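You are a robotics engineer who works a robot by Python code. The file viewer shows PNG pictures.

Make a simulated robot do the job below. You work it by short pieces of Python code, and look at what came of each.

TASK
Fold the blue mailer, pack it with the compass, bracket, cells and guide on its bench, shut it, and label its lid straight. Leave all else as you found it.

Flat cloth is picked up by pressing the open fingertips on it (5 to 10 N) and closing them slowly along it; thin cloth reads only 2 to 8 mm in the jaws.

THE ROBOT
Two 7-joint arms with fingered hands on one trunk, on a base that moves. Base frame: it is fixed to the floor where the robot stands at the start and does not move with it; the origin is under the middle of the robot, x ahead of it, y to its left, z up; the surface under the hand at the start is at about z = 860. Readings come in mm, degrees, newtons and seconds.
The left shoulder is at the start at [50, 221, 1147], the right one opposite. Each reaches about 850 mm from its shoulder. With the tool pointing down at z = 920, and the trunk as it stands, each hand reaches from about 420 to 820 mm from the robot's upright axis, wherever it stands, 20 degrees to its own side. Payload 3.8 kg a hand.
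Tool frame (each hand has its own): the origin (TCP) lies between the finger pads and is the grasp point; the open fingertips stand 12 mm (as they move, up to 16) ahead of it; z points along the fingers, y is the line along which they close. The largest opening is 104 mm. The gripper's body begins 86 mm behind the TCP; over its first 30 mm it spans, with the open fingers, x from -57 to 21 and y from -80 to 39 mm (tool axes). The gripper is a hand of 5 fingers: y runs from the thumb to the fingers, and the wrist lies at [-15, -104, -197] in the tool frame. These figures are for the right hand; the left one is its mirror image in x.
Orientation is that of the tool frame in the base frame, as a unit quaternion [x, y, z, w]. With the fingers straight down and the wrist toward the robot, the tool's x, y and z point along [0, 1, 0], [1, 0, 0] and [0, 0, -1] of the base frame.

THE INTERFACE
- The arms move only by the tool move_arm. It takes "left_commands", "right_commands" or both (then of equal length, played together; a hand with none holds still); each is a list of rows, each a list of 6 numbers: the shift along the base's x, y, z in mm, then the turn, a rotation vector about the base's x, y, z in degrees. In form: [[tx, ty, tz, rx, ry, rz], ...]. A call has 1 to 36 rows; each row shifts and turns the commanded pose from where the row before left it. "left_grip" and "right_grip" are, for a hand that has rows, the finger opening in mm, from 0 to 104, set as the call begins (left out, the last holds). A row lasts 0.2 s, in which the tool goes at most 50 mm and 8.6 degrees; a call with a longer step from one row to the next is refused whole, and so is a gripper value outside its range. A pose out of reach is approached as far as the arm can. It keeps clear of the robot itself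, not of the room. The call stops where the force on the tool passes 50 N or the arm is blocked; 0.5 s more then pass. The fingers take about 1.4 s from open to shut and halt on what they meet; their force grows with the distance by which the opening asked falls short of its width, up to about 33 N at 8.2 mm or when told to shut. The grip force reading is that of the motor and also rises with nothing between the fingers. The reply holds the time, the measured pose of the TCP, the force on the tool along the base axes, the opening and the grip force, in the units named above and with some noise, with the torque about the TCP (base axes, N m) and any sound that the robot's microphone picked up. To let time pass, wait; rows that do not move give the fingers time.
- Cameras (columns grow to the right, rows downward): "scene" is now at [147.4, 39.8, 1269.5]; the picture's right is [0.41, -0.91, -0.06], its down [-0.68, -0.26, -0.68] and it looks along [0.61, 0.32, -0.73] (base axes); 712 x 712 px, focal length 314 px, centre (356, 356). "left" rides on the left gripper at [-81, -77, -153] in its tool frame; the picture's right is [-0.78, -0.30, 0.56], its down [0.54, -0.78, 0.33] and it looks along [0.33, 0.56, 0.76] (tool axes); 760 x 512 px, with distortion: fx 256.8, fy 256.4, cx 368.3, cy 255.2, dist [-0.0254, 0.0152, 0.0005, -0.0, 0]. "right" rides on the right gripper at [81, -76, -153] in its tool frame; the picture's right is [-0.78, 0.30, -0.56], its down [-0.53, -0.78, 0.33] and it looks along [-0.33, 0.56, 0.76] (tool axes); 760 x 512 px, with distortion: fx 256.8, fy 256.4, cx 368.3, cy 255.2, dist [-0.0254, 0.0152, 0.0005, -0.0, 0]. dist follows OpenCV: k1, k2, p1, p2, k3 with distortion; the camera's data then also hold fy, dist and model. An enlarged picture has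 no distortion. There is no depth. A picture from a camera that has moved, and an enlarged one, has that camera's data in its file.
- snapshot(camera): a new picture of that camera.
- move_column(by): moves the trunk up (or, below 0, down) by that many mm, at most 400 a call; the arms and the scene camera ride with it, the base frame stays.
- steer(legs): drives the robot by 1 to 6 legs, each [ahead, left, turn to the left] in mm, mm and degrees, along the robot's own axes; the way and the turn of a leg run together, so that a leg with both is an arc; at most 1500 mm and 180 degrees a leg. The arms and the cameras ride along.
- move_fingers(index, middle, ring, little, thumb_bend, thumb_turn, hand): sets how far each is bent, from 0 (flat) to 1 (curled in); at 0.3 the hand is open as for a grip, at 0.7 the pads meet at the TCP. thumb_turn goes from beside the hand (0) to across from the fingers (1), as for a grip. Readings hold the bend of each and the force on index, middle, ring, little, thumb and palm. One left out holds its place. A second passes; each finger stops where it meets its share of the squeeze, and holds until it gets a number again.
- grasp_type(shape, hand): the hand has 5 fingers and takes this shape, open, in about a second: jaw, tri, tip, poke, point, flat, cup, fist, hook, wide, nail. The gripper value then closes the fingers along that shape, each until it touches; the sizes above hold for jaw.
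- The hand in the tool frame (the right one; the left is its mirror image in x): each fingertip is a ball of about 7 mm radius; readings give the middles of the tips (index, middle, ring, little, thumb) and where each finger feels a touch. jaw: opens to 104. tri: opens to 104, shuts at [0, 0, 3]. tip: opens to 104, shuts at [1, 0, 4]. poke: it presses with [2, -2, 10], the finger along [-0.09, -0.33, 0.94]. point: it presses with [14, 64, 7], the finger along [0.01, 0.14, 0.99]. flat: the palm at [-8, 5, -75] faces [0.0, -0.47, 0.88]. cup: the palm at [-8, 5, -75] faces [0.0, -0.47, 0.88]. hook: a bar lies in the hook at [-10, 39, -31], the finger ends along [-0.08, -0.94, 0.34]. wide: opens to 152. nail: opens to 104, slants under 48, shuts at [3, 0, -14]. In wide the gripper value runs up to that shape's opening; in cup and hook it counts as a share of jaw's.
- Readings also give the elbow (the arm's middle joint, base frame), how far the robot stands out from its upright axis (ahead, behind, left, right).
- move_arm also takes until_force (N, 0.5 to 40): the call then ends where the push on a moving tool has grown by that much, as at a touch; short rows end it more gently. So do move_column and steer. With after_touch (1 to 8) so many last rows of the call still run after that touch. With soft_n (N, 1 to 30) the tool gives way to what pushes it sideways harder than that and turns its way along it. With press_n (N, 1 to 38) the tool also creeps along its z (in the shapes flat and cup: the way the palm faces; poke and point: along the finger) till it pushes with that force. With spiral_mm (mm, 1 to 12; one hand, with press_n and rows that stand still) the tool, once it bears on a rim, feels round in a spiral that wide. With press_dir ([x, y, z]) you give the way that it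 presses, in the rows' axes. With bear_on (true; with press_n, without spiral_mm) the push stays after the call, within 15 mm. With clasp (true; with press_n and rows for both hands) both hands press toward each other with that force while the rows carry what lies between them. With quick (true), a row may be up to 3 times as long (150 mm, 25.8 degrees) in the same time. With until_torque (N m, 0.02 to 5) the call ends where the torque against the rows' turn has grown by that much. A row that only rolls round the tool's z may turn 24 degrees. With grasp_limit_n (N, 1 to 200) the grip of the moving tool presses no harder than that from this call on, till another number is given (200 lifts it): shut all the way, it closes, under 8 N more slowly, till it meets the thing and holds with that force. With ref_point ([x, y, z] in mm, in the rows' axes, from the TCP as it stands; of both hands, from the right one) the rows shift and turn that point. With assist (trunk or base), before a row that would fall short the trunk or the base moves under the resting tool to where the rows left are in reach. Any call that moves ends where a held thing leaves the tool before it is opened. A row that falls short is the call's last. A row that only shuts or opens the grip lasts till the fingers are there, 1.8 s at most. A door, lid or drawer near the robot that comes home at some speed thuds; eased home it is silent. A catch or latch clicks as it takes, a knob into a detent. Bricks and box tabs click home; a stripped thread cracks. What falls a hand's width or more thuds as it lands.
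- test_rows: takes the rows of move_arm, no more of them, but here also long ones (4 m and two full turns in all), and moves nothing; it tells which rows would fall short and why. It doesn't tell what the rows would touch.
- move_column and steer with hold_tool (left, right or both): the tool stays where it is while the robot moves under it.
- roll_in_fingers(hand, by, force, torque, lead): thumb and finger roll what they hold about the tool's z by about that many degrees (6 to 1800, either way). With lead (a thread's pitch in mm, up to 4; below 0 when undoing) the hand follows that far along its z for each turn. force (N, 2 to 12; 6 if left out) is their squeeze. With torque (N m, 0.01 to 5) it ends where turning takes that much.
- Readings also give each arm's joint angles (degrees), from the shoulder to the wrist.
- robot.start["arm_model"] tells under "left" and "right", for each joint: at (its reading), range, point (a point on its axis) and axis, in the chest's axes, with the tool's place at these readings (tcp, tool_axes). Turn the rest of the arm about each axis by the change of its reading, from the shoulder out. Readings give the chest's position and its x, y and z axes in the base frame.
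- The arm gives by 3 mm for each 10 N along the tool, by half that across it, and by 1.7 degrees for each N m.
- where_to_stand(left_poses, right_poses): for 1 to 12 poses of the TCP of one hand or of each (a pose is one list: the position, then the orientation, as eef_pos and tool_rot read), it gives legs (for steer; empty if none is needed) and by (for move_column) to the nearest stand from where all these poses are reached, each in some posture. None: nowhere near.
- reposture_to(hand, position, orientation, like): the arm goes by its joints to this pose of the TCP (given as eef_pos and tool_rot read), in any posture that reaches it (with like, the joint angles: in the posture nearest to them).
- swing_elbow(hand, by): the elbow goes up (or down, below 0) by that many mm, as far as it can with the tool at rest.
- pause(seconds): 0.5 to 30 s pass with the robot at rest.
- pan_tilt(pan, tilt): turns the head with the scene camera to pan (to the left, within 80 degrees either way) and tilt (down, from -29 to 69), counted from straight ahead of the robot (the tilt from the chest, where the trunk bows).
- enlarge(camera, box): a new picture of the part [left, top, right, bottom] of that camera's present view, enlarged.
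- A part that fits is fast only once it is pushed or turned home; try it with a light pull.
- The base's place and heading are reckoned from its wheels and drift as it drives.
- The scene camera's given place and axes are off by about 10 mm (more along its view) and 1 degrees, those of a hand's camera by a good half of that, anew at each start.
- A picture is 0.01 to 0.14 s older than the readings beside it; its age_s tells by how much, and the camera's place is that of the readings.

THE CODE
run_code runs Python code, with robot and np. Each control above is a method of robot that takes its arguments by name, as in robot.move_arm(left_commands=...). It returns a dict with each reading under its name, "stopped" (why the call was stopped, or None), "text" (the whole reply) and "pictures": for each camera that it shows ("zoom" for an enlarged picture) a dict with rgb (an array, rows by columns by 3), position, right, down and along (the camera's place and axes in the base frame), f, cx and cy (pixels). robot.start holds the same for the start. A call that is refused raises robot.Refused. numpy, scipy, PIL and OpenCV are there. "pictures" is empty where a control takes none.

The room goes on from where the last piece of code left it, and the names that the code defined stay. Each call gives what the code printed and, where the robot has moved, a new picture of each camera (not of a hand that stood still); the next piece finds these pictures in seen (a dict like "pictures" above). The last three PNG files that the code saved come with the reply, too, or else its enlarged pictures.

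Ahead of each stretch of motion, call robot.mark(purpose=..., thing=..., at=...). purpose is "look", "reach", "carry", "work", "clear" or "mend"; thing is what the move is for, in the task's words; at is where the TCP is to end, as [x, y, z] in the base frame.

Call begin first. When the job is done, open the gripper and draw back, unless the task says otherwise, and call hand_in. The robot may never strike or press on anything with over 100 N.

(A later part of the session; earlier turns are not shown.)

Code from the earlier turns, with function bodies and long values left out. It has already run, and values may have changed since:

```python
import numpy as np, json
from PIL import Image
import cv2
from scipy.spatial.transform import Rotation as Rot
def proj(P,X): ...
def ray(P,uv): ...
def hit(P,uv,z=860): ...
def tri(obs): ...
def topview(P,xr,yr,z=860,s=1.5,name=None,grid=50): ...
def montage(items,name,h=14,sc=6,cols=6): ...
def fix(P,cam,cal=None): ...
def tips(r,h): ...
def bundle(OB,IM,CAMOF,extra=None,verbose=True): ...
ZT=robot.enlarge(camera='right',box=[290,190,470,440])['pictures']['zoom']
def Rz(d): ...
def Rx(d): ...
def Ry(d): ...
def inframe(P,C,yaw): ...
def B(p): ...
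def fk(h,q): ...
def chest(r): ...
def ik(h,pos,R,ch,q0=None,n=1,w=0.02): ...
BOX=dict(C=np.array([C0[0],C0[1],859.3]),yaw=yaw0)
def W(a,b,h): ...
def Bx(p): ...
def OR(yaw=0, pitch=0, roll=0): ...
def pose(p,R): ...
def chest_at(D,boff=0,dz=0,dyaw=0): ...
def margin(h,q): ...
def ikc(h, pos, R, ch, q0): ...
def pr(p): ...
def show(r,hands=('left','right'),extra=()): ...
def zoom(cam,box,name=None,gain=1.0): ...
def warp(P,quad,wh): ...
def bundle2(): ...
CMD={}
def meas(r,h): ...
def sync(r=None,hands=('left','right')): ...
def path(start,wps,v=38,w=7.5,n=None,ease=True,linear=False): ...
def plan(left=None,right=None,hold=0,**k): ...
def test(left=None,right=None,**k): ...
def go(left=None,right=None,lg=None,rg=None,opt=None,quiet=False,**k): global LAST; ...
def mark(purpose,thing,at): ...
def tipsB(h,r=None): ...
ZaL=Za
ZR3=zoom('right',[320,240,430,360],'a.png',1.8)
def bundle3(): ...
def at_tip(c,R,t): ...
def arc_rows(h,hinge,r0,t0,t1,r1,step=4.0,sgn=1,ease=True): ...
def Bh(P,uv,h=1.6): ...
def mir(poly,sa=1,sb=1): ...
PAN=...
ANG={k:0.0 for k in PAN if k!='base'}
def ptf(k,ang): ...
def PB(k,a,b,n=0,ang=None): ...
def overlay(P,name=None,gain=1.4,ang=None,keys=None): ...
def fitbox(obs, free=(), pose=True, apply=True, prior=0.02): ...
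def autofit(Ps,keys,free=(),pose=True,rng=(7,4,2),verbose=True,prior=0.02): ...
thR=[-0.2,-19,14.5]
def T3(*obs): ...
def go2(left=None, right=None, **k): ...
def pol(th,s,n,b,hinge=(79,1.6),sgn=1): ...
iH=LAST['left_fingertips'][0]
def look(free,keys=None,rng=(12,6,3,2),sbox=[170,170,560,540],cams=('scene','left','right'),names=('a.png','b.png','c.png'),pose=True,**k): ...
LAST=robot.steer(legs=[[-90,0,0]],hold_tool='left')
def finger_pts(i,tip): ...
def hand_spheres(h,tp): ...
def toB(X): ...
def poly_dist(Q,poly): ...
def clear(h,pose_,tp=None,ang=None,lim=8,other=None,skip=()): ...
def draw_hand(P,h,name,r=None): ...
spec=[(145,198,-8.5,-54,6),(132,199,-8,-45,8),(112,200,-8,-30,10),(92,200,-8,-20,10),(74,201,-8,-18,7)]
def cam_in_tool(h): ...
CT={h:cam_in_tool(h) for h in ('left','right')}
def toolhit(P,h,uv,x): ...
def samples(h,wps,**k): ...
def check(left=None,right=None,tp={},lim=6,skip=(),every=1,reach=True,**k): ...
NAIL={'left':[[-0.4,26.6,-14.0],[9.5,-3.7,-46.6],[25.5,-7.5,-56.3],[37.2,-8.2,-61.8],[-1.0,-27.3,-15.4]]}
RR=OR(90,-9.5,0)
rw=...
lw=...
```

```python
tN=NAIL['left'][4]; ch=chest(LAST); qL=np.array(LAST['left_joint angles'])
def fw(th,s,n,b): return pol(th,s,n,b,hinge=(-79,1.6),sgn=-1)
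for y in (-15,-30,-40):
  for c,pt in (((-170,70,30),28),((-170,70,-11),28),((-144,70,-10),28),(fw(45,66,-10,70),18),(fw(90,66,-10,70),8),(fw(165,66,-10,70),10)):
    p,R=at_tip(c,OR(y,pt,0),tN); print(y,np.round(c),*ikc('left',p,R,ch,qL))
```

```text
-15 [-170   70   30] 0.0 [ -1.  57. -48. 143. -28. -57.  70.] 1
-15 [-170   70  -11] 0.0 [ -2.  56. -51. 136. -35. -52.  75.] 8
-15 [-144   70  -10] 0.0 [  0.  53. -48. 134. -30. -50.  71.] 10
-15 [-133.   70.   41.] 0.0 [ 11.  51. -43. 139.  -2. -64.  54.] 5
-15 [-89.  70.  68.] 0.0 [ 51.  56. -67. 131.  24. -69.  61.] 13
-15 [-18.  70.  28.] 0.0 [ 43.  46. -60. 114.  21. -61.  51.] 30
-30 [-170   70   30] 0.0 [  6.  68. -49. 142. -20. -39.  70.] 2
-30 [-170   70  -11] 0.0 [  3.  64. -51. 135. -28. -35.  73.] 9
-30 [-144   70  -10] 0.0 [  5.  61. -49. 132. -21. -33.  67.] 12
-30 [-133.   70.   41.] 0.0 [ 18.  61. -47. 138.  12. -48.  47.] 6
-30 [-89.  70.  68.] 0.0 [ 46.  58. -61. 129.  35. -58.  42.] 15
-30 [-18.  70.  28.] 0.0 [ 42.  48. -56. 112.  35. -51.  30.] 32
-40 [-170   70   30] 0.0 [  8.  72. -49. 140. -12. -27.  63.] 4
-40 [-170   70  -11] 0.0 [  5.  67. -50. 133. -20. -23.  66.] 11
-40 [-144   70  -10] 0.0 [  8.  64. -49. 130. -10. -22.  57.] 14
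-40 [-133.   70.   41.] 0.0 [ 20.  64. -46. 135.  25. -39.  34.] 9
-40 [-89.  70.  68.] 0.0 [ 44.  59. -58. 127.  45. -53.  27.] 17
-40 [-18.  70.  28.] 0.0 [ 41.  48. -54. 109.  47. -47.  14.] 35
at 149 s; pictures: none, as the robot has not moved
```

```python
mark('clear','blue mailer',W(125,145,245))
r=go(left=[at_tip((157,134,194),OR(-18,7,-20),iH)],n=2,quiet=True)
LAST=robot.move_column(by=75); show(LAST,extra=('chest pos','trunk')); sync()
LAST=robot.grasp_type(shape='nail',hand='left')
Ps=look(['back','lid','tuck'],rng=(10,5,2),cams=('scene','right'),names=('a.png',None),sbox=[190,150,540,500])
print(LAST['left_fingertips'])
RL=OR(-25,27,0); RR=OR(90,-9.5,0)
rw=[at_tip((10,-170,60),OR(70,-9.5,0),thR),at_tip((22,-116,26),RR,thR),at_tip((22,-114,7),RR,thR)]
lw=[(W(70,190,265),OR(-20,7,-12)),(W(-70,130,130),OR(-25,15,-3)),at_tip((-172,72,32),RL,tN)]
check(left=lw,right=rw)
```

```text
t 151.0 stopped the held thing left the tool; the commanded pose is now the measured one 
left box [130.4 143.9 199. ] ypr [-17.9   6.9 -20. ] F [-0.1 -1.   1.3] gap 78.9 ff [0.1, 0.0, 0.0, 0.0, 0.1, 0.1] q [50, 25, -14, 82, 54, -80, 4]
right box [ -21.8 -267.1   25.6] ypr [ 28.7 -10.1  -0. ] F [ 0.1 -0.8  0.7] gap 94.9 ff [0.1, 0.0, 0.0, 0.1, 0.0, 0.0] q [36, 55, -42, 106, 58, -68, 8]
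  | trunk travel left (down, up): [-305.0, 152.0]
  | chest position: [-46.3, 363.8, 1233.1]
  | stopped: the held thing left the tool; the commanded pose is now the measured one
shift [ 0.5 -0.4] dyaw -0.09 {'back': 64.4, 'lid': 7.6, 'tuck': -1.3} n [271, 52] med 0.68
[[-1.3, 56.8, 2.9], [8.3, -1.7, -42.7], [25.3, -6.2, -51.7], [37.1, -7.5, -59.0], [-1.9, -59.8, 1.1]]
12 right [ 22. -93.  18.] ['base:midT 3', 'table:midT 5']
13 rows: every row is in reach
at 155 s; pictures: scene, right, left, a.png
```

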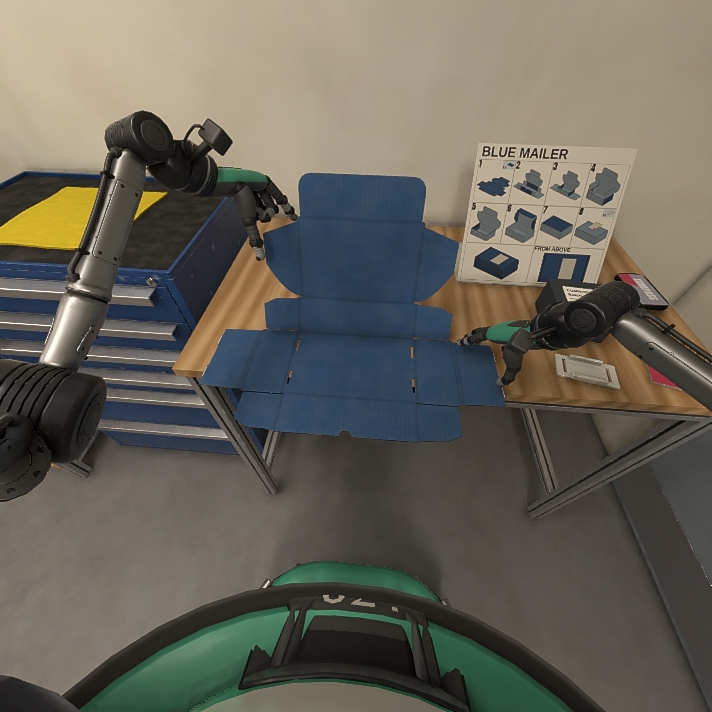

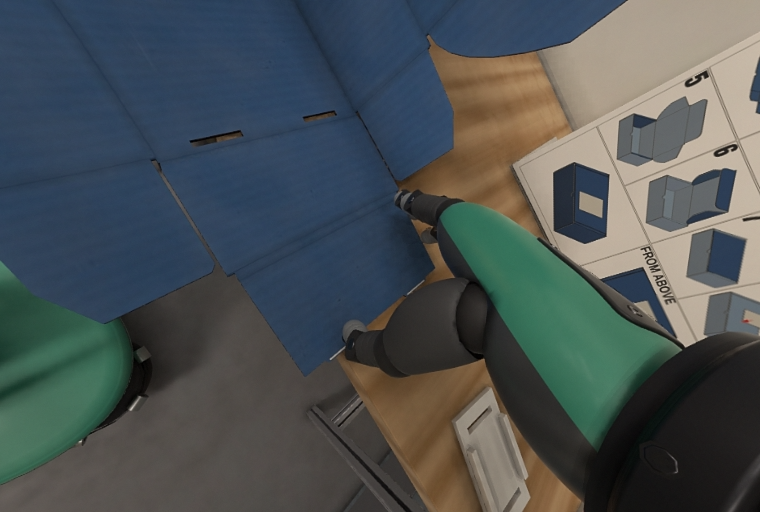

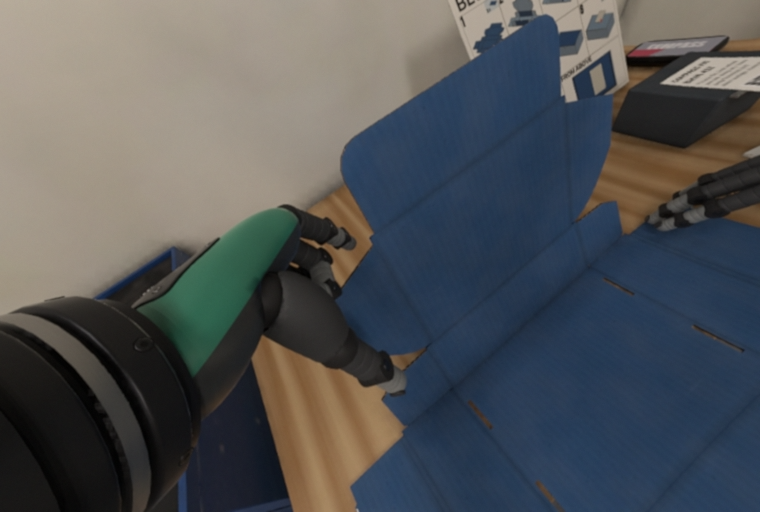

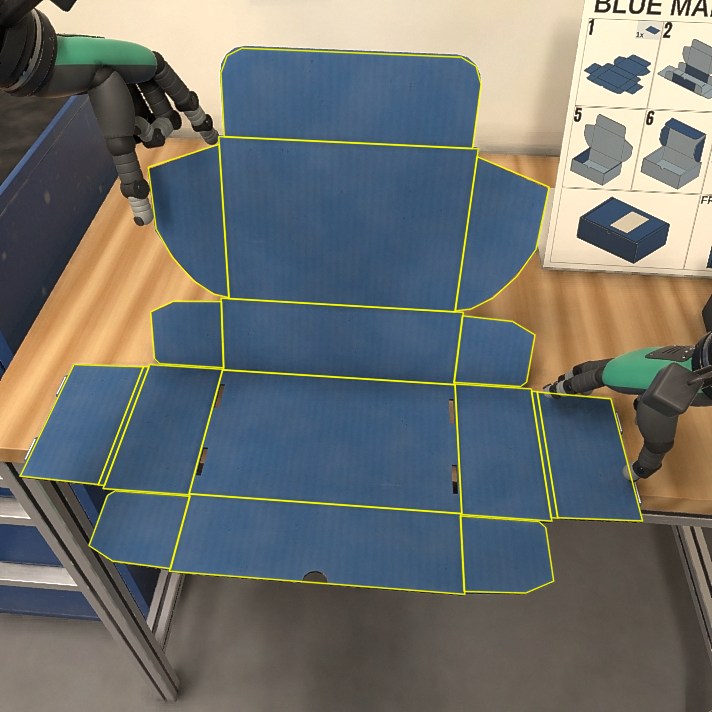

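```python
LAST=robot.move_column(by=55); show(LAST,extra=('chest pos',)); sync()
mark('reach','blue mailer (front wall)',at_tip((-172,72,32),RL,tN)[0])
lw=[(W(70,180,255),OR(-20,7,-12)),(W(-70,130,130),OR(-25,15,-3)),at_tip((-172,72,32),RL,tN)]
r=go(left=lw,right=rw,lg=40,quiet=True)
mark('work','blue mailer (hold its floor down)',at_tip((22,-114,2),RR,thR)[0])
r=go(right=[CMD['right']],n=4,opt=dict(press_n=22,press_dir=[0,0,-1],bear_on=True)); print(tipsB('right'),tipsB('left')[[0,4]],r['left_fingertips'])
Ps=look([],rng=(6,3,2),names=('a.png',None,None),sbox=[190,150,540,500])
```

```text
t 158.7 stopped None 
left box [130.4 146.3 254.1] ypr [-17.9   7.2 -19.9] F [ 0.7 -0.3 -0.4] gap 96.9 ff [0.1, 0.1, 0.0, 0.0, 0.0, 0.0] q [50, 24, -14, 79, 53, -78, 2]
right box [ -23.7 -265.3   80.6] ypr [ 28.7 -10.1  -0. ] F [-0.8 -0.1 -0.6] gap 94.9 ff [0.0, 0.0, 0.0, 0.1, 0.0, 0.0] q [31, 49, -35, 103, 54, -72, 4]
  | chest position: [-59.5, 365.3, 1288.2]
t 163.8 stopped None 
left box [-146.5   58.7   33.5] ypr [-25.   26.6   0.3] F [ 0.1  0.1 -0.2] gap 40.4 ff [0.1, 0.0, 0.1, 0.0, 0.0, 0.0] q [-31, 22, -16, 130, 6, -28, 3]
right box [ 20.2 -91.8  11.5] ypr [90.2 -8.7 -0.6] F [-0.9 -4.8 19. ] gap 96.2 ff [0.1, 8.2, 0.0, 0.0, 11.2, 0.0] q [50, 15, -51, 60, 69, -74, -64]
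  | right joints allow a turn about the tool's z of: [170.0, -30.0]
[[  11.81   -0.36   15.22]
 [  30.46    5.54    7.04]
 [  49.8    -8.71   10.65]
 [  61.93  -71.45   20.79]
 [  20.83 -110.9    11.89]] [[-130.45   50.41   58.41]
 [-175.99   69.89   34.2 ]] [[-0.6, 27.3, -14.2], [9.2, -3.9, -46.4], [25.2, -7.0, -55.3], [37.5, -8.1, -61.5], [-2.2, -27.8, -14.7]]
shift [0.8 0. ] dyaw 0.18 {} n [233, 105, 49] med 1.06
at 164 s; pictures: scene, right, left, a.png
```

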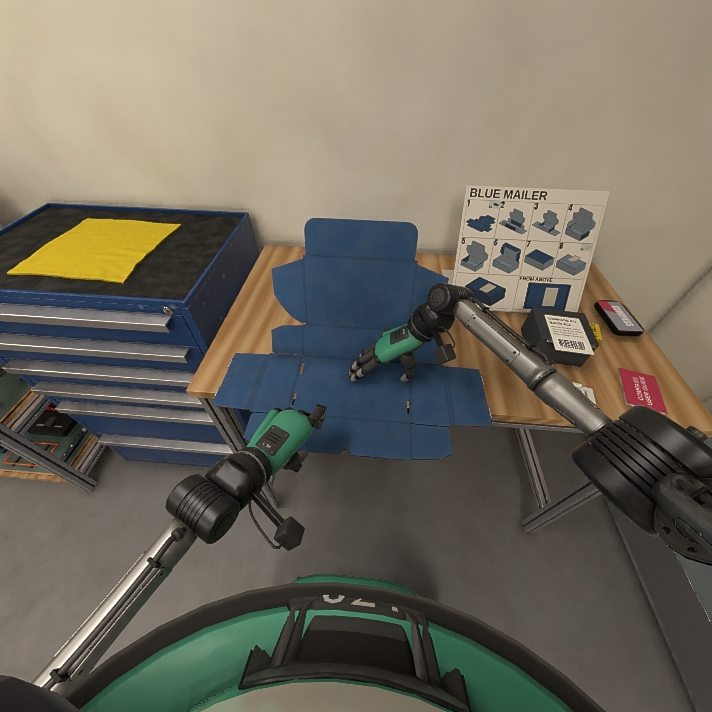

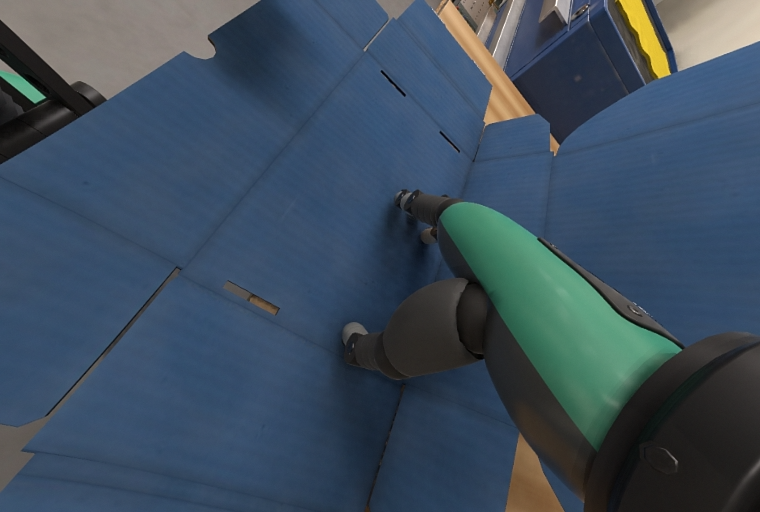

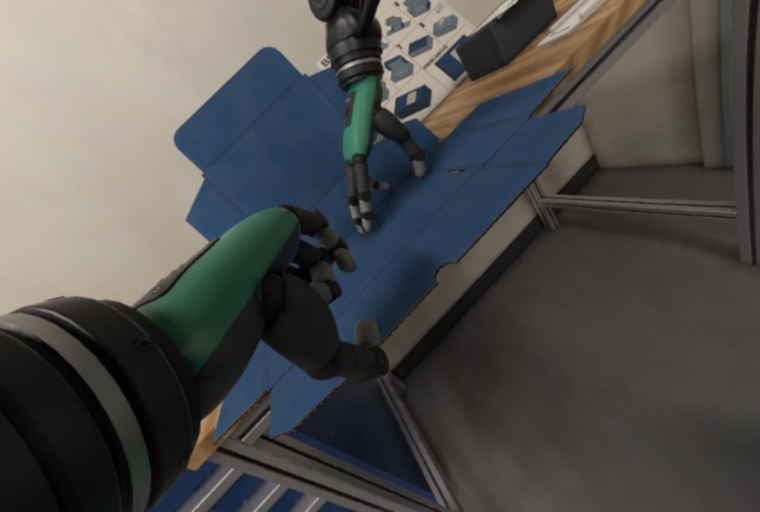

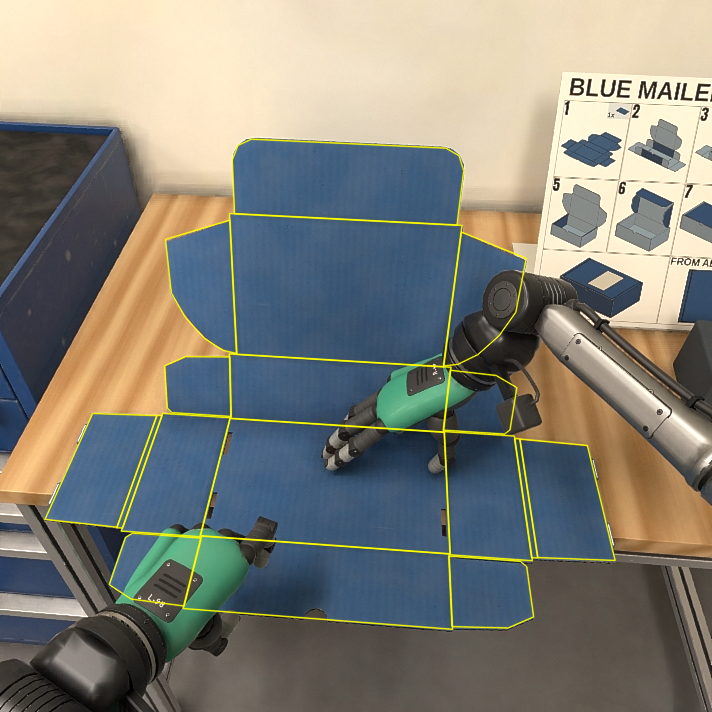

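```python
tN=LAST['left_fingertips'][4]; sync(hands=('left',)); bb=78
spec=[(15,66,-10.5,28),(35,66,-10,24),(55,66,-9.5,19),(75,66,-9.5,14),(95,66,-9.5,10),(115,66,-10,10),(135,66,-10,10)]
lw0=[at_tip((-174,bb,2),RL,tN),at_tip((-168,bb,-11),OR(-25,28),tN),at_tip((-146,bb,-10),OR(-25,28),tN)]
lw1=[at_tip(fw(th,s,n,bb),OR(-25,p),tN) for th,s,n,p in spec]
for w in lw0: print(clear('left',w))
for s_,w in zip(spec,lw1): print(s_[0],clear('left',w,ang=dict(front=s_[0])))
print(clear('left',at_tip(fw(168,66,-10,bb),OR(-25,10),tN),ang=dict(front=168)),clear('right',meas(LAST,'right'),ang=dict(front=168),skip=('base',)))
test(left=lw0+lw1,v=14,w=4)
```

```text
[]
['front:mid2 4', 'front:idxT 6', 'front:thT 8']
['front:thT 2', 'front:mid2 5', 'front:idxT 7']
15 ['front:thT 1']
35 ['front:thT 0']
55 ['front:thT -0']
75 ['front:thT -0']
95 ['front:thT -0']
115 ['front:thT 0']
135 ['front:thT 0']
['front:thT 0'] ['front:idxT 7', 'table:midT -0']
every row is in reach
left fingertips at the last pose, as now bent (base frame): [[480.0, 352.0, 924.0], [456.0, 382.0, 951.0], [462.0, 397.0, 958.0], [467.0, 408.0, 964.0], [435.0, 383.0, 915.0]]
at 164 s; pictures: scene
```

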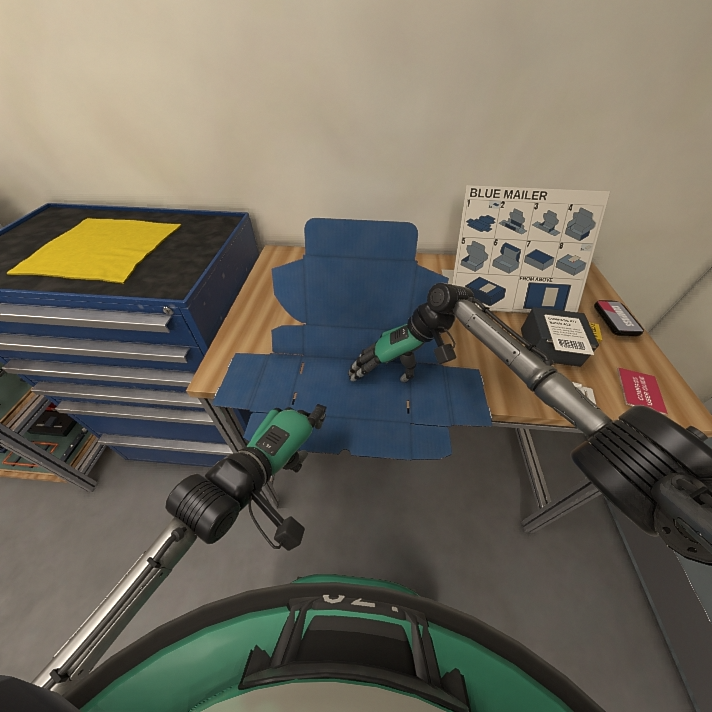

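```python
mark('reach','blue mailer (front wall)',lw0[-1][0])
r=go2(left=lw0,v=16,w=4,quiet=True); print(tipsB('left')[[0,4]],r['left_finger forces'])
mark('work','blue mailer (front wall)',lw1[-1][0])
r=go2(left=lw1,v=13,w=4,hold=2); print(tipsB('left')[[0,4]],r.get('left_touch'))
ANG['front']=134; Ps=look(None,names=('a.png',None,'c.png'),sbox=[190,150,540,500])
```

```text
[[-100.03   59.84   13.65]
 [-144.91   78.95  -12.04]] [0.0, 0.0, 0.0, 0.1, 0.1, 0.0]
t 169.2 stopped None 
left box [-13.3  67.7  48.5] ypr [-25.1  10.7  -0.4] F [-2.4  0.3  3.2] gap 41.8 ff [0.1, 0.0, 0.0, 0.1, 2.9, 0.0] q [7, 19, -20, 109, 20, -59, 1]
right box [ 20.1 -91.8  11.7] ypr [89.7 -8.7 -0.6] F [ 1.9 -2.  21.2] gap 94.9 ff [0.1, 6.1, 0.0, 0.1, 14.7, 0.1] q [50, 15, -51, 60, 69, -74, -64]
  | left joints allow a turn about the tool's z of: [190.0, -50.0]
[[  8.36  57.02  67.53]
 [-42.14  77.37  58.49]] [None, None, None, None, [-0.2, -21.7, -7.6]]
at 169 s; pictures: scene, left, a.png, c.png
```

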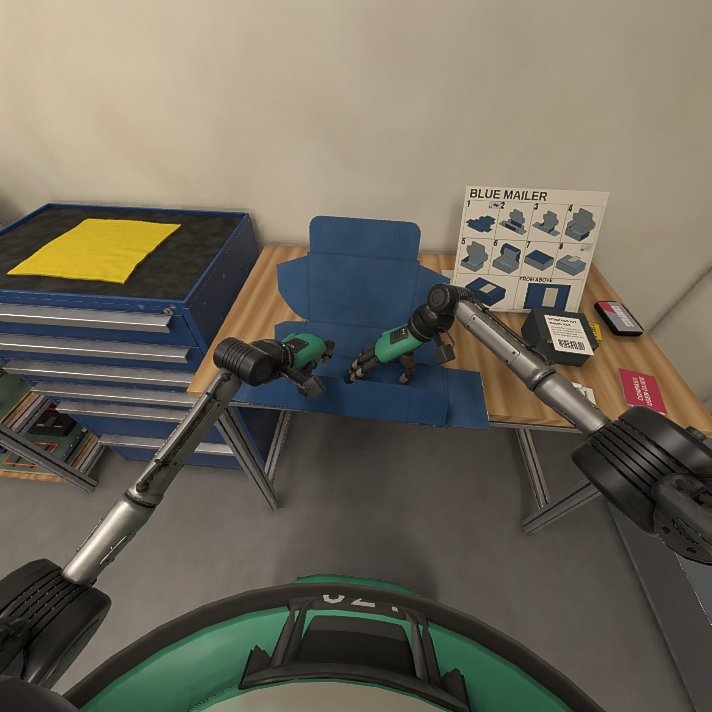

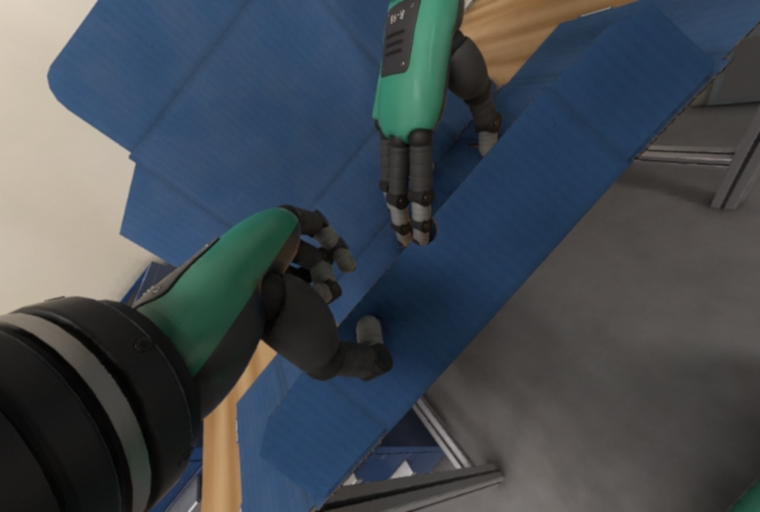

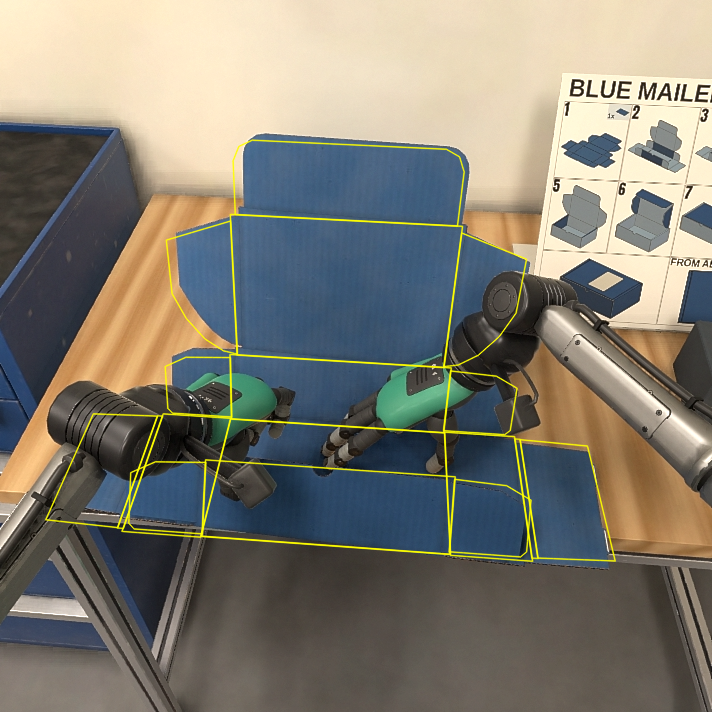

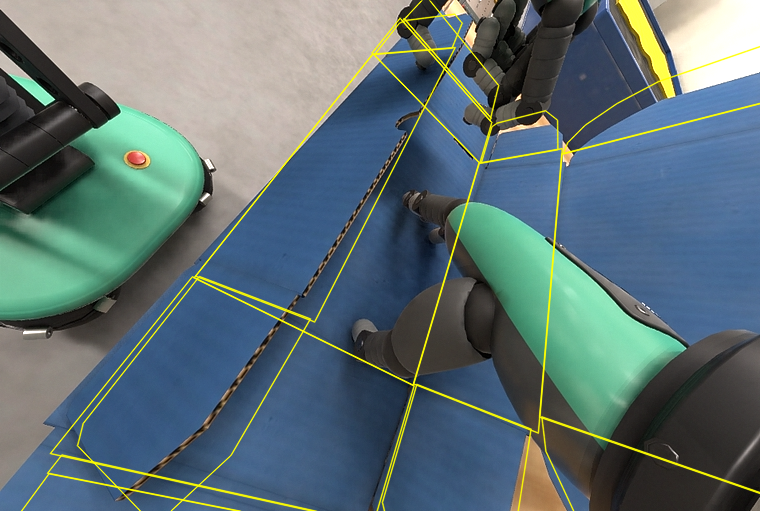

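```python
BOX['yaw']-=2
autofit(Ps,[k for k in PAN if k not in('front','eFL','eFR')],free=['back','lid'],rng=(12,6,3,2))
fitbox([(Ps[2],(304,296),'front',-156,-123),(Ps[2],(207,430),'eFR',-150.7,-173),(Ps[2],(121,498),'eFR',-138.2,-197.5)],free=['front'],pose=False,prior=0.001)
overlay(Ps[2],'c.png'); show(LAST); print(tipsB('left')[[0,4]])
```

```text
shift [6. 3.] dyaw -1.0 {'back': 62.9, 'lid': 8.9} n [161, 43, 29] med 0.71
shift [-0.  0.] dyaw -0.0 {'front': np.float64(124.8)} res mm [1.4 3.2 5.7]
t 169.2 stopped None 
left box [-22.8  63.9  48.5] ypr [-22.1  10.7  -0.4] F [-2.4  0.2  3.2] gap 41.8 ff [0.1, 0.0, 0.0, 0.1, 2.9, 0.0] q [7, 19, -20, 109, 20, -59, 1]
right box [ 19.  -93.7  11.7] ypr [92.7 -8.7 -0.6] F [ 2.  -1.9 21.2] gap 94.9 ff [0.1, 6.1, 0.0, 0.1, 14.7, 0.1] q [50, 15, -51, 60, 69, -74, -64]
  | left joints allow a turn about the tool's z of: [190.0, -50.0]
[[ -0.54  54.3   67.53]
 [-52.04  71.98  58.49]]
at 169 s; pictures: c.png
```

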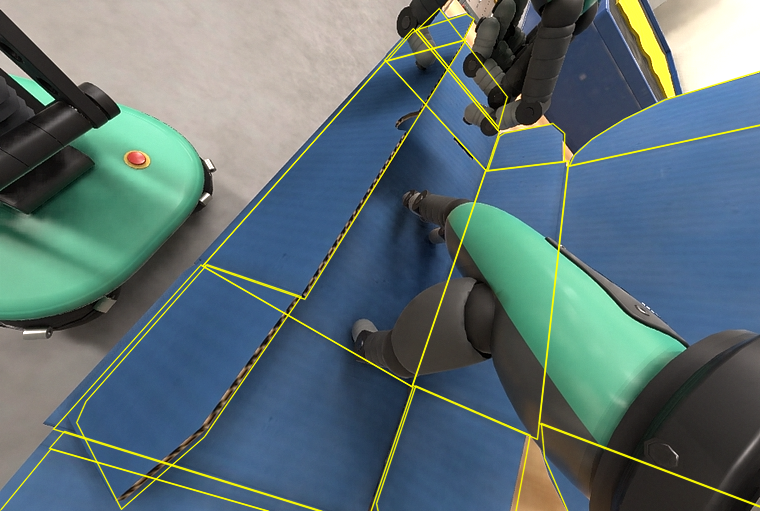

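```python
Sa=zoom('scene',[380,340,520,450],'a.png',1.5); Sb=zoom('scene',[190,330,330,440],'b.png',1.5); Lb=zoom('left',[200,300,460,512],'c.png',1.6)
```

```text
at 169 s; pictures: a.png, b.png, c.png
```

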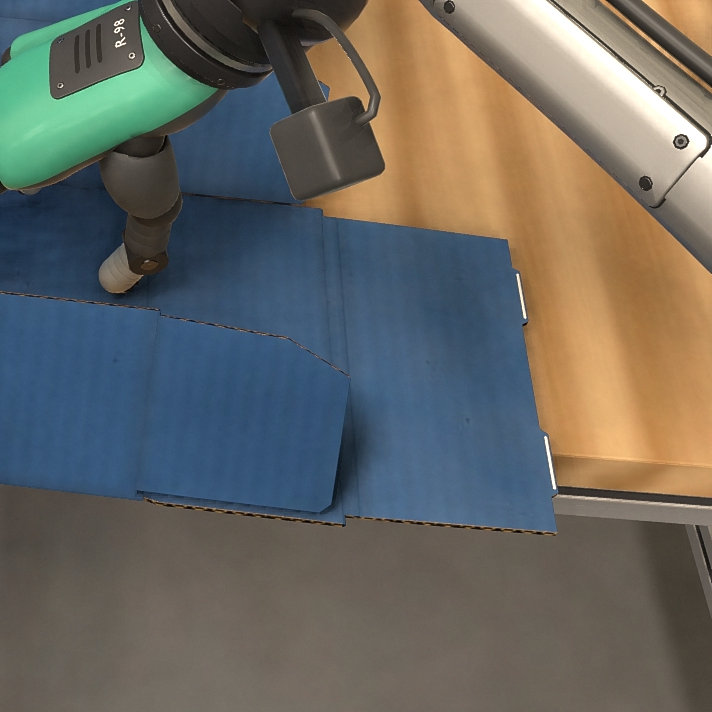

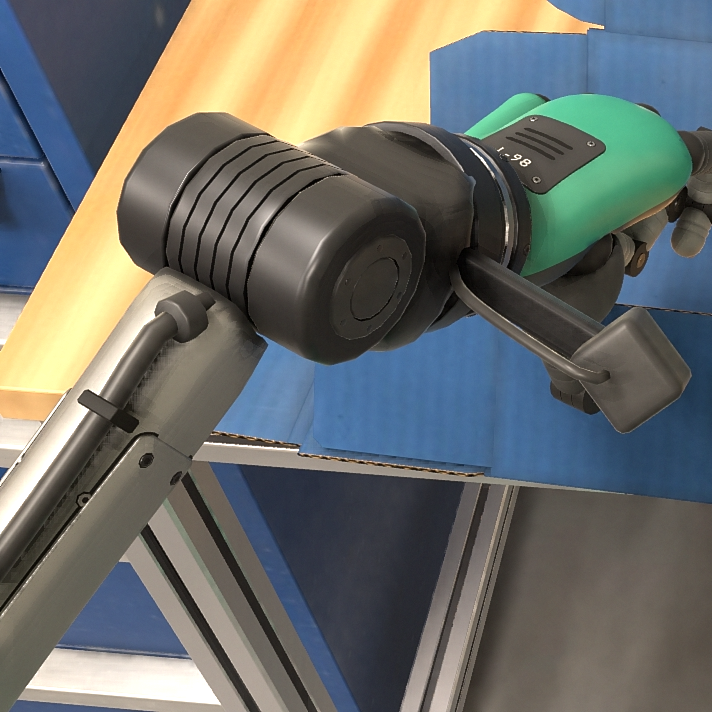

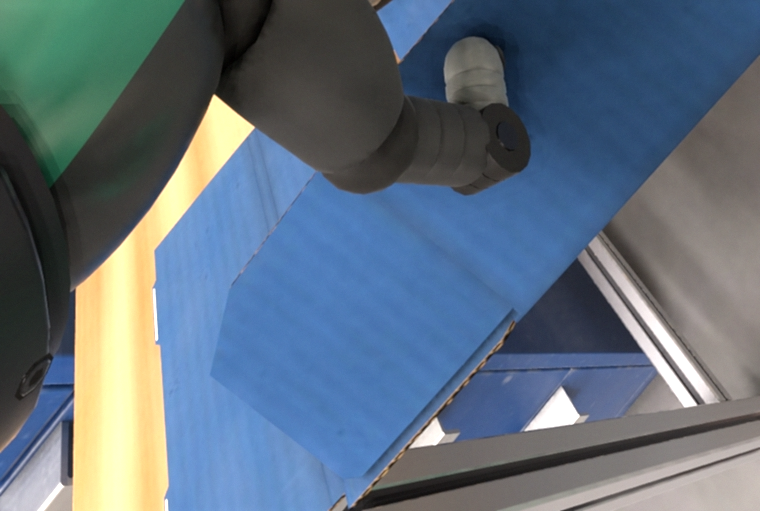

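```python
fitbox([(Sa,(556,531),'iR',-73,-284.7),(Sa,(508,239),'iR',73,-284.7),(Sa,(345,523),'oR',-80,-203.8),(Sa,(322,208),'oR',80,-203.8),(Sb,(297,452),'oL',-80,203.8),(Lb,(155,251),'iL',73,284.7),(Sa,(159,309),'front',-156,-123),(Sa,(288,336),'eFR',-150.7,-173),(Ps[2],(304,296),'front',-156,-123),(Lb,(232,286),'eFL',-150.7,173)],free=['front'],prior=0.001)
print('edge',Bh(Sa,(556,455),0),Bh(Sa,(710,465),0),Bh(Sb,(0,391),0))
sync(hands=('left',)); c=tipsB('left')[4]; print(c)
lw=[at_tip(fw(th,67,-10,c[1]),OR(-22,10),tN) for th in (138,148,158,167)]
mark('work','blue mailer (front wall)',lw[-1][0])
r=go2(left=lw,v=5,w=4,opt=dict(until_force=6)); c=tipsB('left')[4]; print(c,np.degrees(np.arctan2(c[2]-1.6,-(c[0]+79))),r.get('left_touch'))
Ps=look(None,names=(None,None,'c.png'),sbox=[190,150,540,500])
```

```text
shift [-0.3  1.5] dyaw 0.07 {'front': np.float64(125.0)} res mm [0.6 2.  0.5 1.  0.7 3.7 0.3 0.9 1.2 0.8]
edge [ -37.1 -291.2    0. ] [ -33.5 -352.2    0. ] [-65.9 339.1   0. ]
[-51.65  70.57  58.49]
t 170.8 stopped stopped in row 6 (left hand): the force on the tool changed by as much as was asked; the commanded pose now lies on the row's line, as far along as the tool got 
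left box [-9.3 63.3 44.2] ypr [-21.8   9.5   0.3] F [-3.7 -0.1  1.3] gap 41.8 ff [0.0, 0.0, 0.0, 0.1, 3.7, 0.0] q [10, 18, -20, 106, 20, -60, 1]
right box [ 20.2 -94.7  11.5] ypr [92.5 -8.7 -0.8] F [ 1.  -1.5 21.8] gap 94.9 ff [0.0, 6.3, 0.0, 0.0, 14.9, 0.0] q [50, 15, -51, 60, 69, -74, -64]
  | left joints allow a turn about the tool's z of: [190.0, -70.0]
  | stopped in row 6 (left hand): the force on the tool changed by as much as was asked; the commanded pose now lies on the row's line, as far along as the tool got
[-39.44  70.06  54.87] 126.60104129649329 [None, None, None, None, [-1.0, -22.4, -8.1]]
at 171 s; pictures: scene, left, c.png
```

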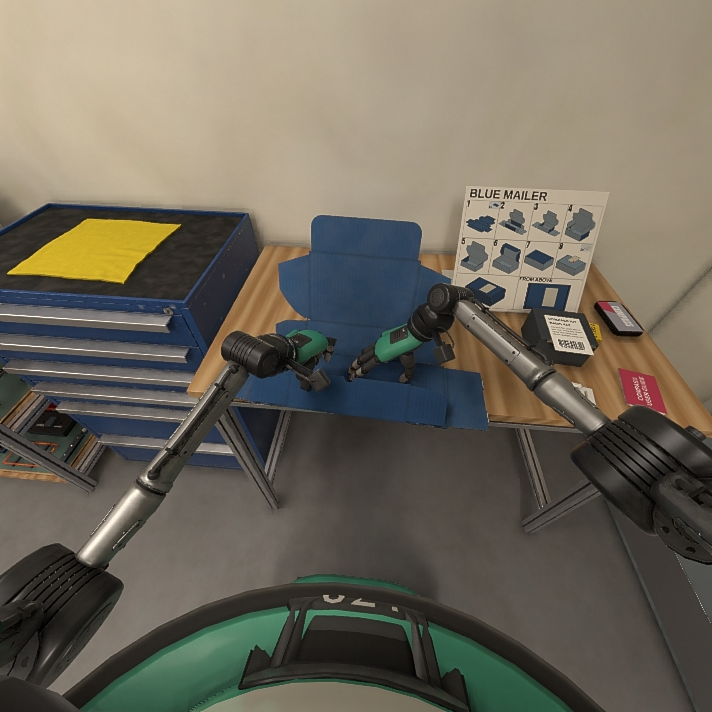

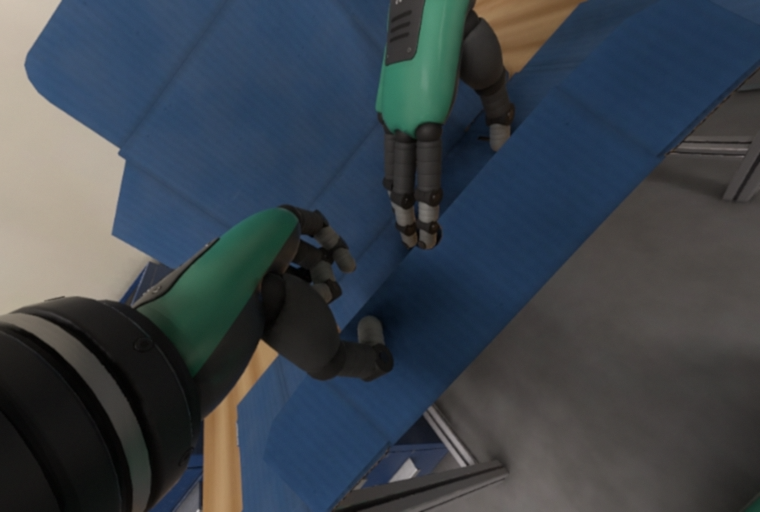

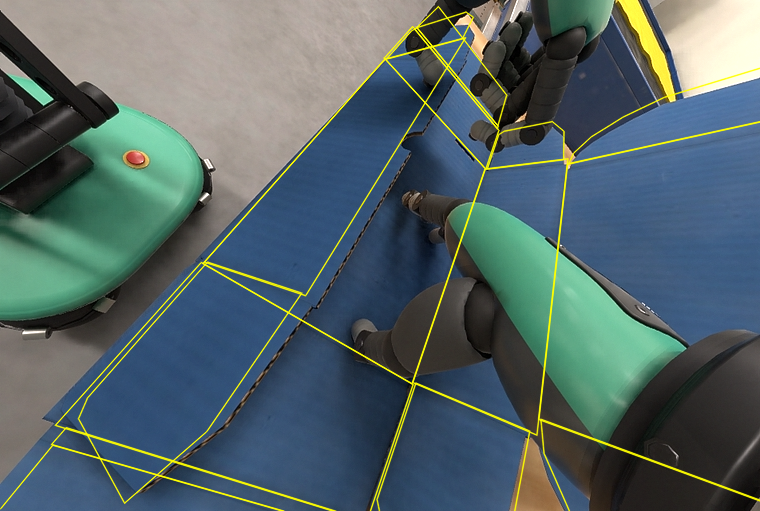

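```python
for s in (1,4,8):
    r=LAST=robot.pause(seconds=s); print(r['clock'],r['left_finger forces'],Rz(-BOX['yaw'])@np.array(r['left_ft_force']),tipsB('left')[4])
```

```text
171.8 [0.1, 0.0, 0.1, 0.0, 5.5, 0.0] [-4.51 -0.5   2.  ] [-38.79  71.1   54.06]
175.8 [0.0, 0.0, 0.0, 0.0, 4.6, 0.0] [-2.43 -2.25  2.3 ] [-36.69  70.66  55.34]
183.8 [0.0, 0.0, 0.0, 0.1, 4.5, 0.0] [-1.99 -1.94  2.7 ] [-36.66  70.98  55.24]
at 184 s; pictures: scene
```

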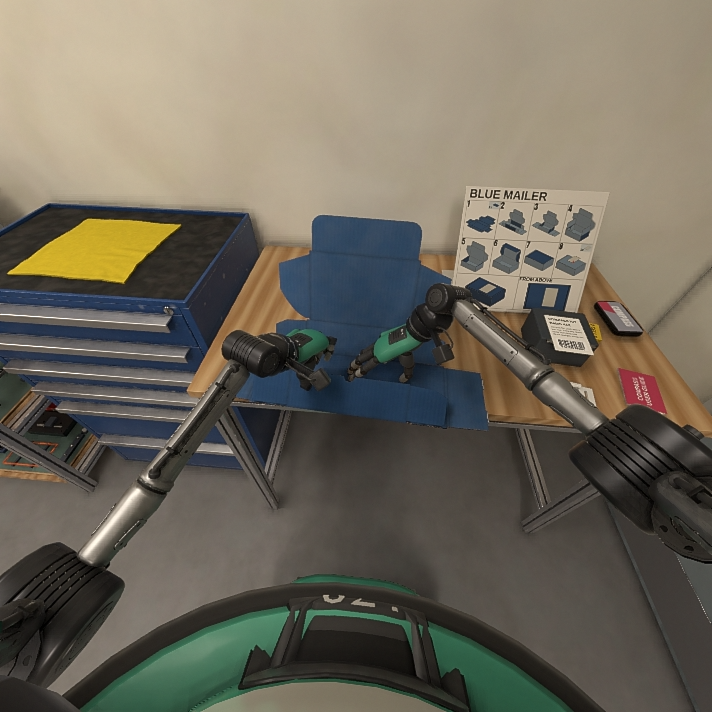

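```python
sync(hands=('left',))
lw=[at_tip(fw(th,66,-10,70),OR(-22,p),tN) for th,p in ((118,10),(100,10),(82,12),(66,16))]
mark('clear','blue mailer (front wall)',lw[-1][0])
r=go2(left=lw,v=16,hold=2); print(tipsB('left')[[0,4]])
Sa=zoom('scene',[380,340,520,450],'a.png',1.5); Ra=zoom('right',[0,0,760,512],'b.png',1.5)
```

```text
t 185.5 stopped None 
left box [-83.9  61.5  49.6] ypr [-22.   16.1  -0.2] F [-0.8 -0.7 -0.1] gap 41.1 ff [0.1, 0.1, 0.0, 0.0, 0.0, 0.0] q [-9, 23, -18, 123, 16, -51, 4]
right box [ 19.6 -93.4  11.1] ypr [93.1 -8.9 -0.6] F [-1.3  1.6 23.7] gap 96.4 ff [0.1, 5.1, 0.0, 0.0, 17.7, 0.0] q [50, 15, -51, 59, 69, -74, -64]
  | left joints allow a turn about the tool's z of: [240.0, -30.0]
[[ -63.42   52.63   70.83]
 [-112.8    71.8    56.02]]
at 186 s; pictures: scene, left, a.png, b.png
```

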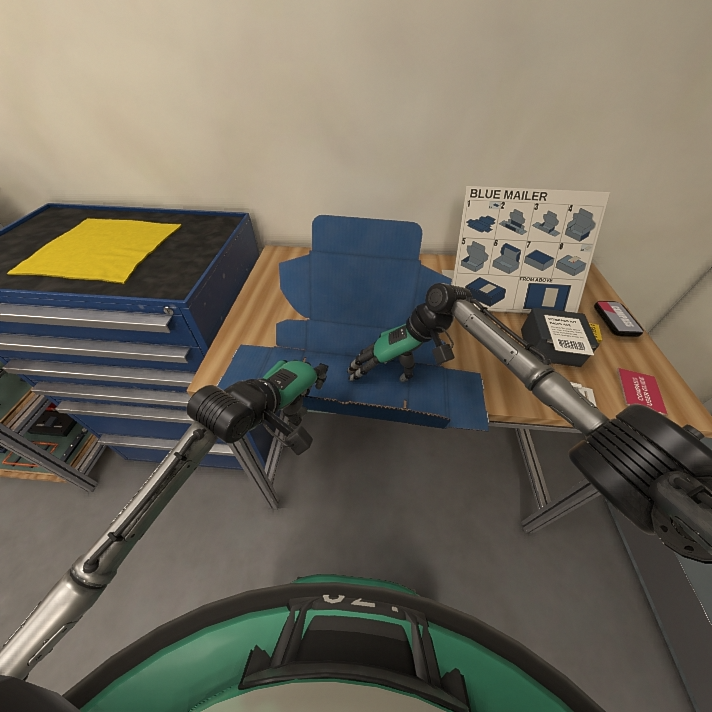

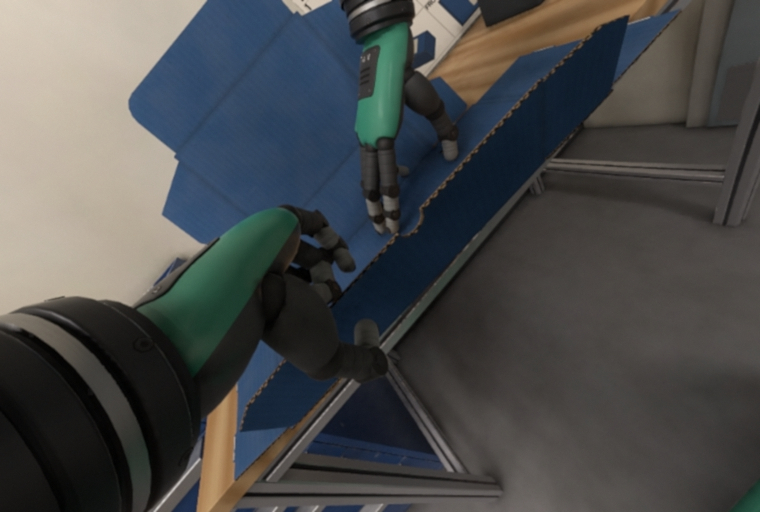

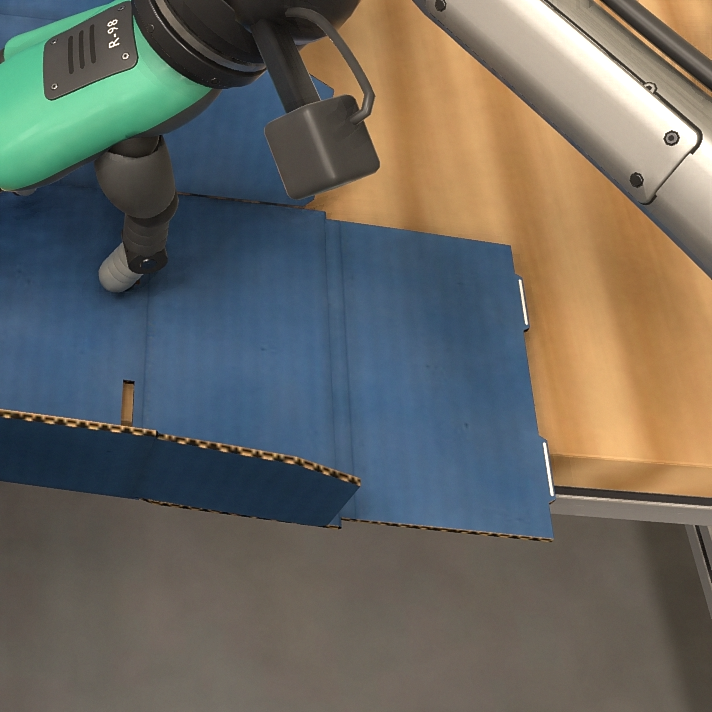

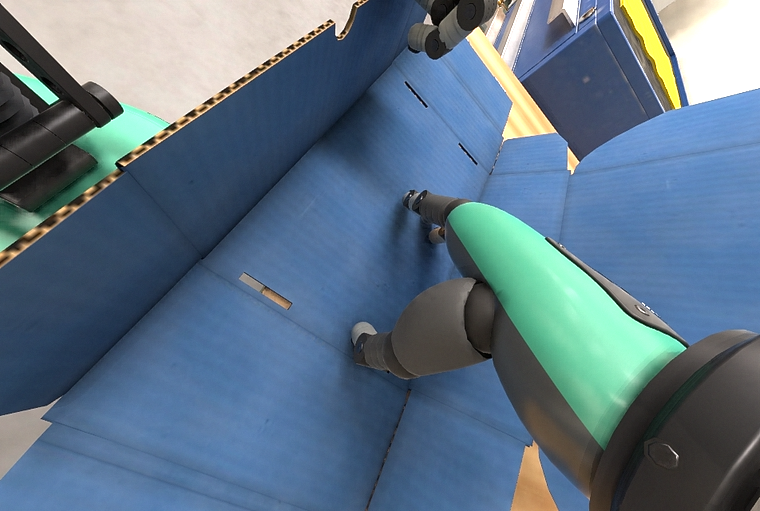

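```python
La=seen['left']; La['cam']='left'
ANG['front']=80
fitbox([(Sa,(553,539),'iR',-73,-284.7),(Sa,(511,245),'iR',73,-284.7),(Sa,(341,526),'oR',-80,-203.8),(Sa,(326,211),'oR',80,-203.8),(Sa,(157,431),'front',-156,-123),(Sa,(299,457),'eFR',-150.7,-173),(Sa,(360,480),'eFR',-138.2,-197.5),(Ra,(122,169),'front',-156,-123),(Ra,(265,290),'base',-42.3,-119.5),(Ra,(416,94),'base',-42.3,119.5),(Ra,(468,153),'base',42.3,119.5),(Ra,(41,418),'oR',-80,-203.8),(La,(627,16),'eFR',-138.2,-197.5),(La,(235,477),'iL',-73,284.7)],free=['front'],prior=0.001)
EDGE=[hit(fix(Sa,'scene'),(556,455),860),hit(fix(Sb,'scene'),(0,391),860)]; print([Bx(e) for e in EDGE])
Ps=look(['back','lid'],keys=['lid','tuck','wL','wR','eBL'],pose=False,rng=(6,3,2),names=('a.png','b.png',None),sbox=[190,150,540,500])
```

```text
shift [0.4 0.3] dyaw -1.22 {'front': np.float64(77.4)} res mm [1.9 2.8 1.8 2.7 0.5 0.2 1.1 1.6 1.5 0.9 1.7 3.2 4.7 3.1]
[array([ -31.23, -291.97,    0.  ]), array([-73.58, 337.35,   0.  ])]
shift [ 0. -0.] dyaw -0.0 {'back': 59.5, 'lid': 12.2} n [79, 6, 22] med 0.93
at 186 s; pictures: a.png, b.png
```

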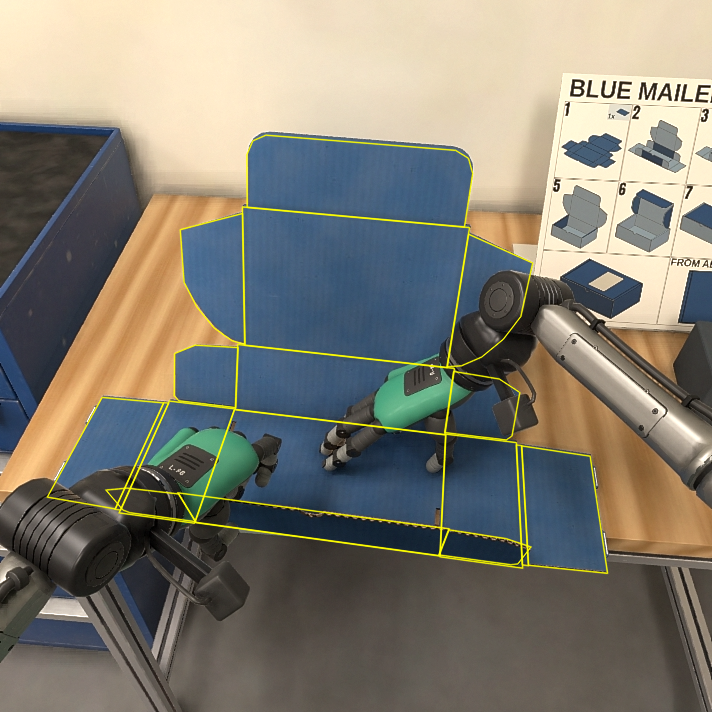

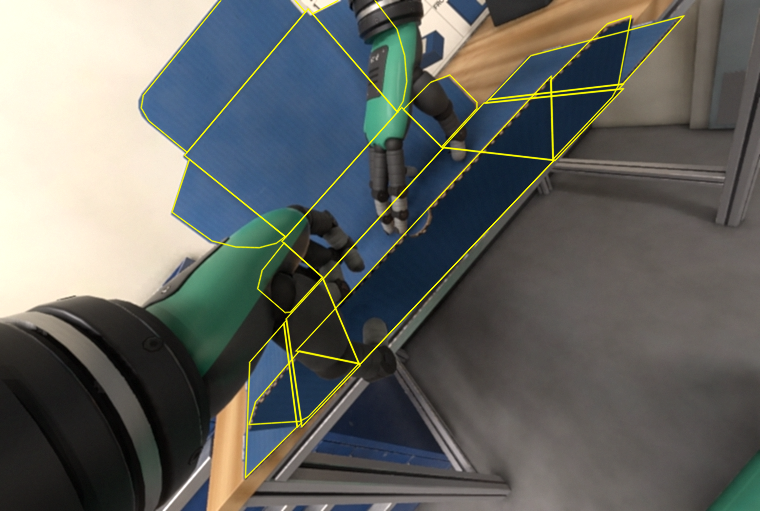

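```python
A1=zoom('right',[60,0,400,230]); B1=zoom('scene',[260,200,440,360])
r=LAST=robot.pause(seconds=20)
A2=zoom('right',[60,0,400,230]); B2=zoom('scene',[260,200,440,360])
def ana(P,Q):
    a=cv2.cvtColor(P['rgb'],cv2.COLOR_RGB2GRAY);b=cv2.cvtColor(Q['rgb'],cv2.COLOR_RGB2GRAY); return np.clip(np.dstack([a,b,b])*1.6,0,255).astype(np.uint8)
Image.fromarray(ana(A1,A2)).save('a.png');Image.fromarray(ana(B1,B2)).save('b.png')
print(A1['position'],A2['position'],B1['position'],B2['position'])
```

```text
[ 370.   170.3 1032.5] [ 369.9  170.3 1032.5] [  60.2  348.9 1411.2] [  60.1  349.  1411.2]
at 206 s; pictures: scene, a.png, b.png
```

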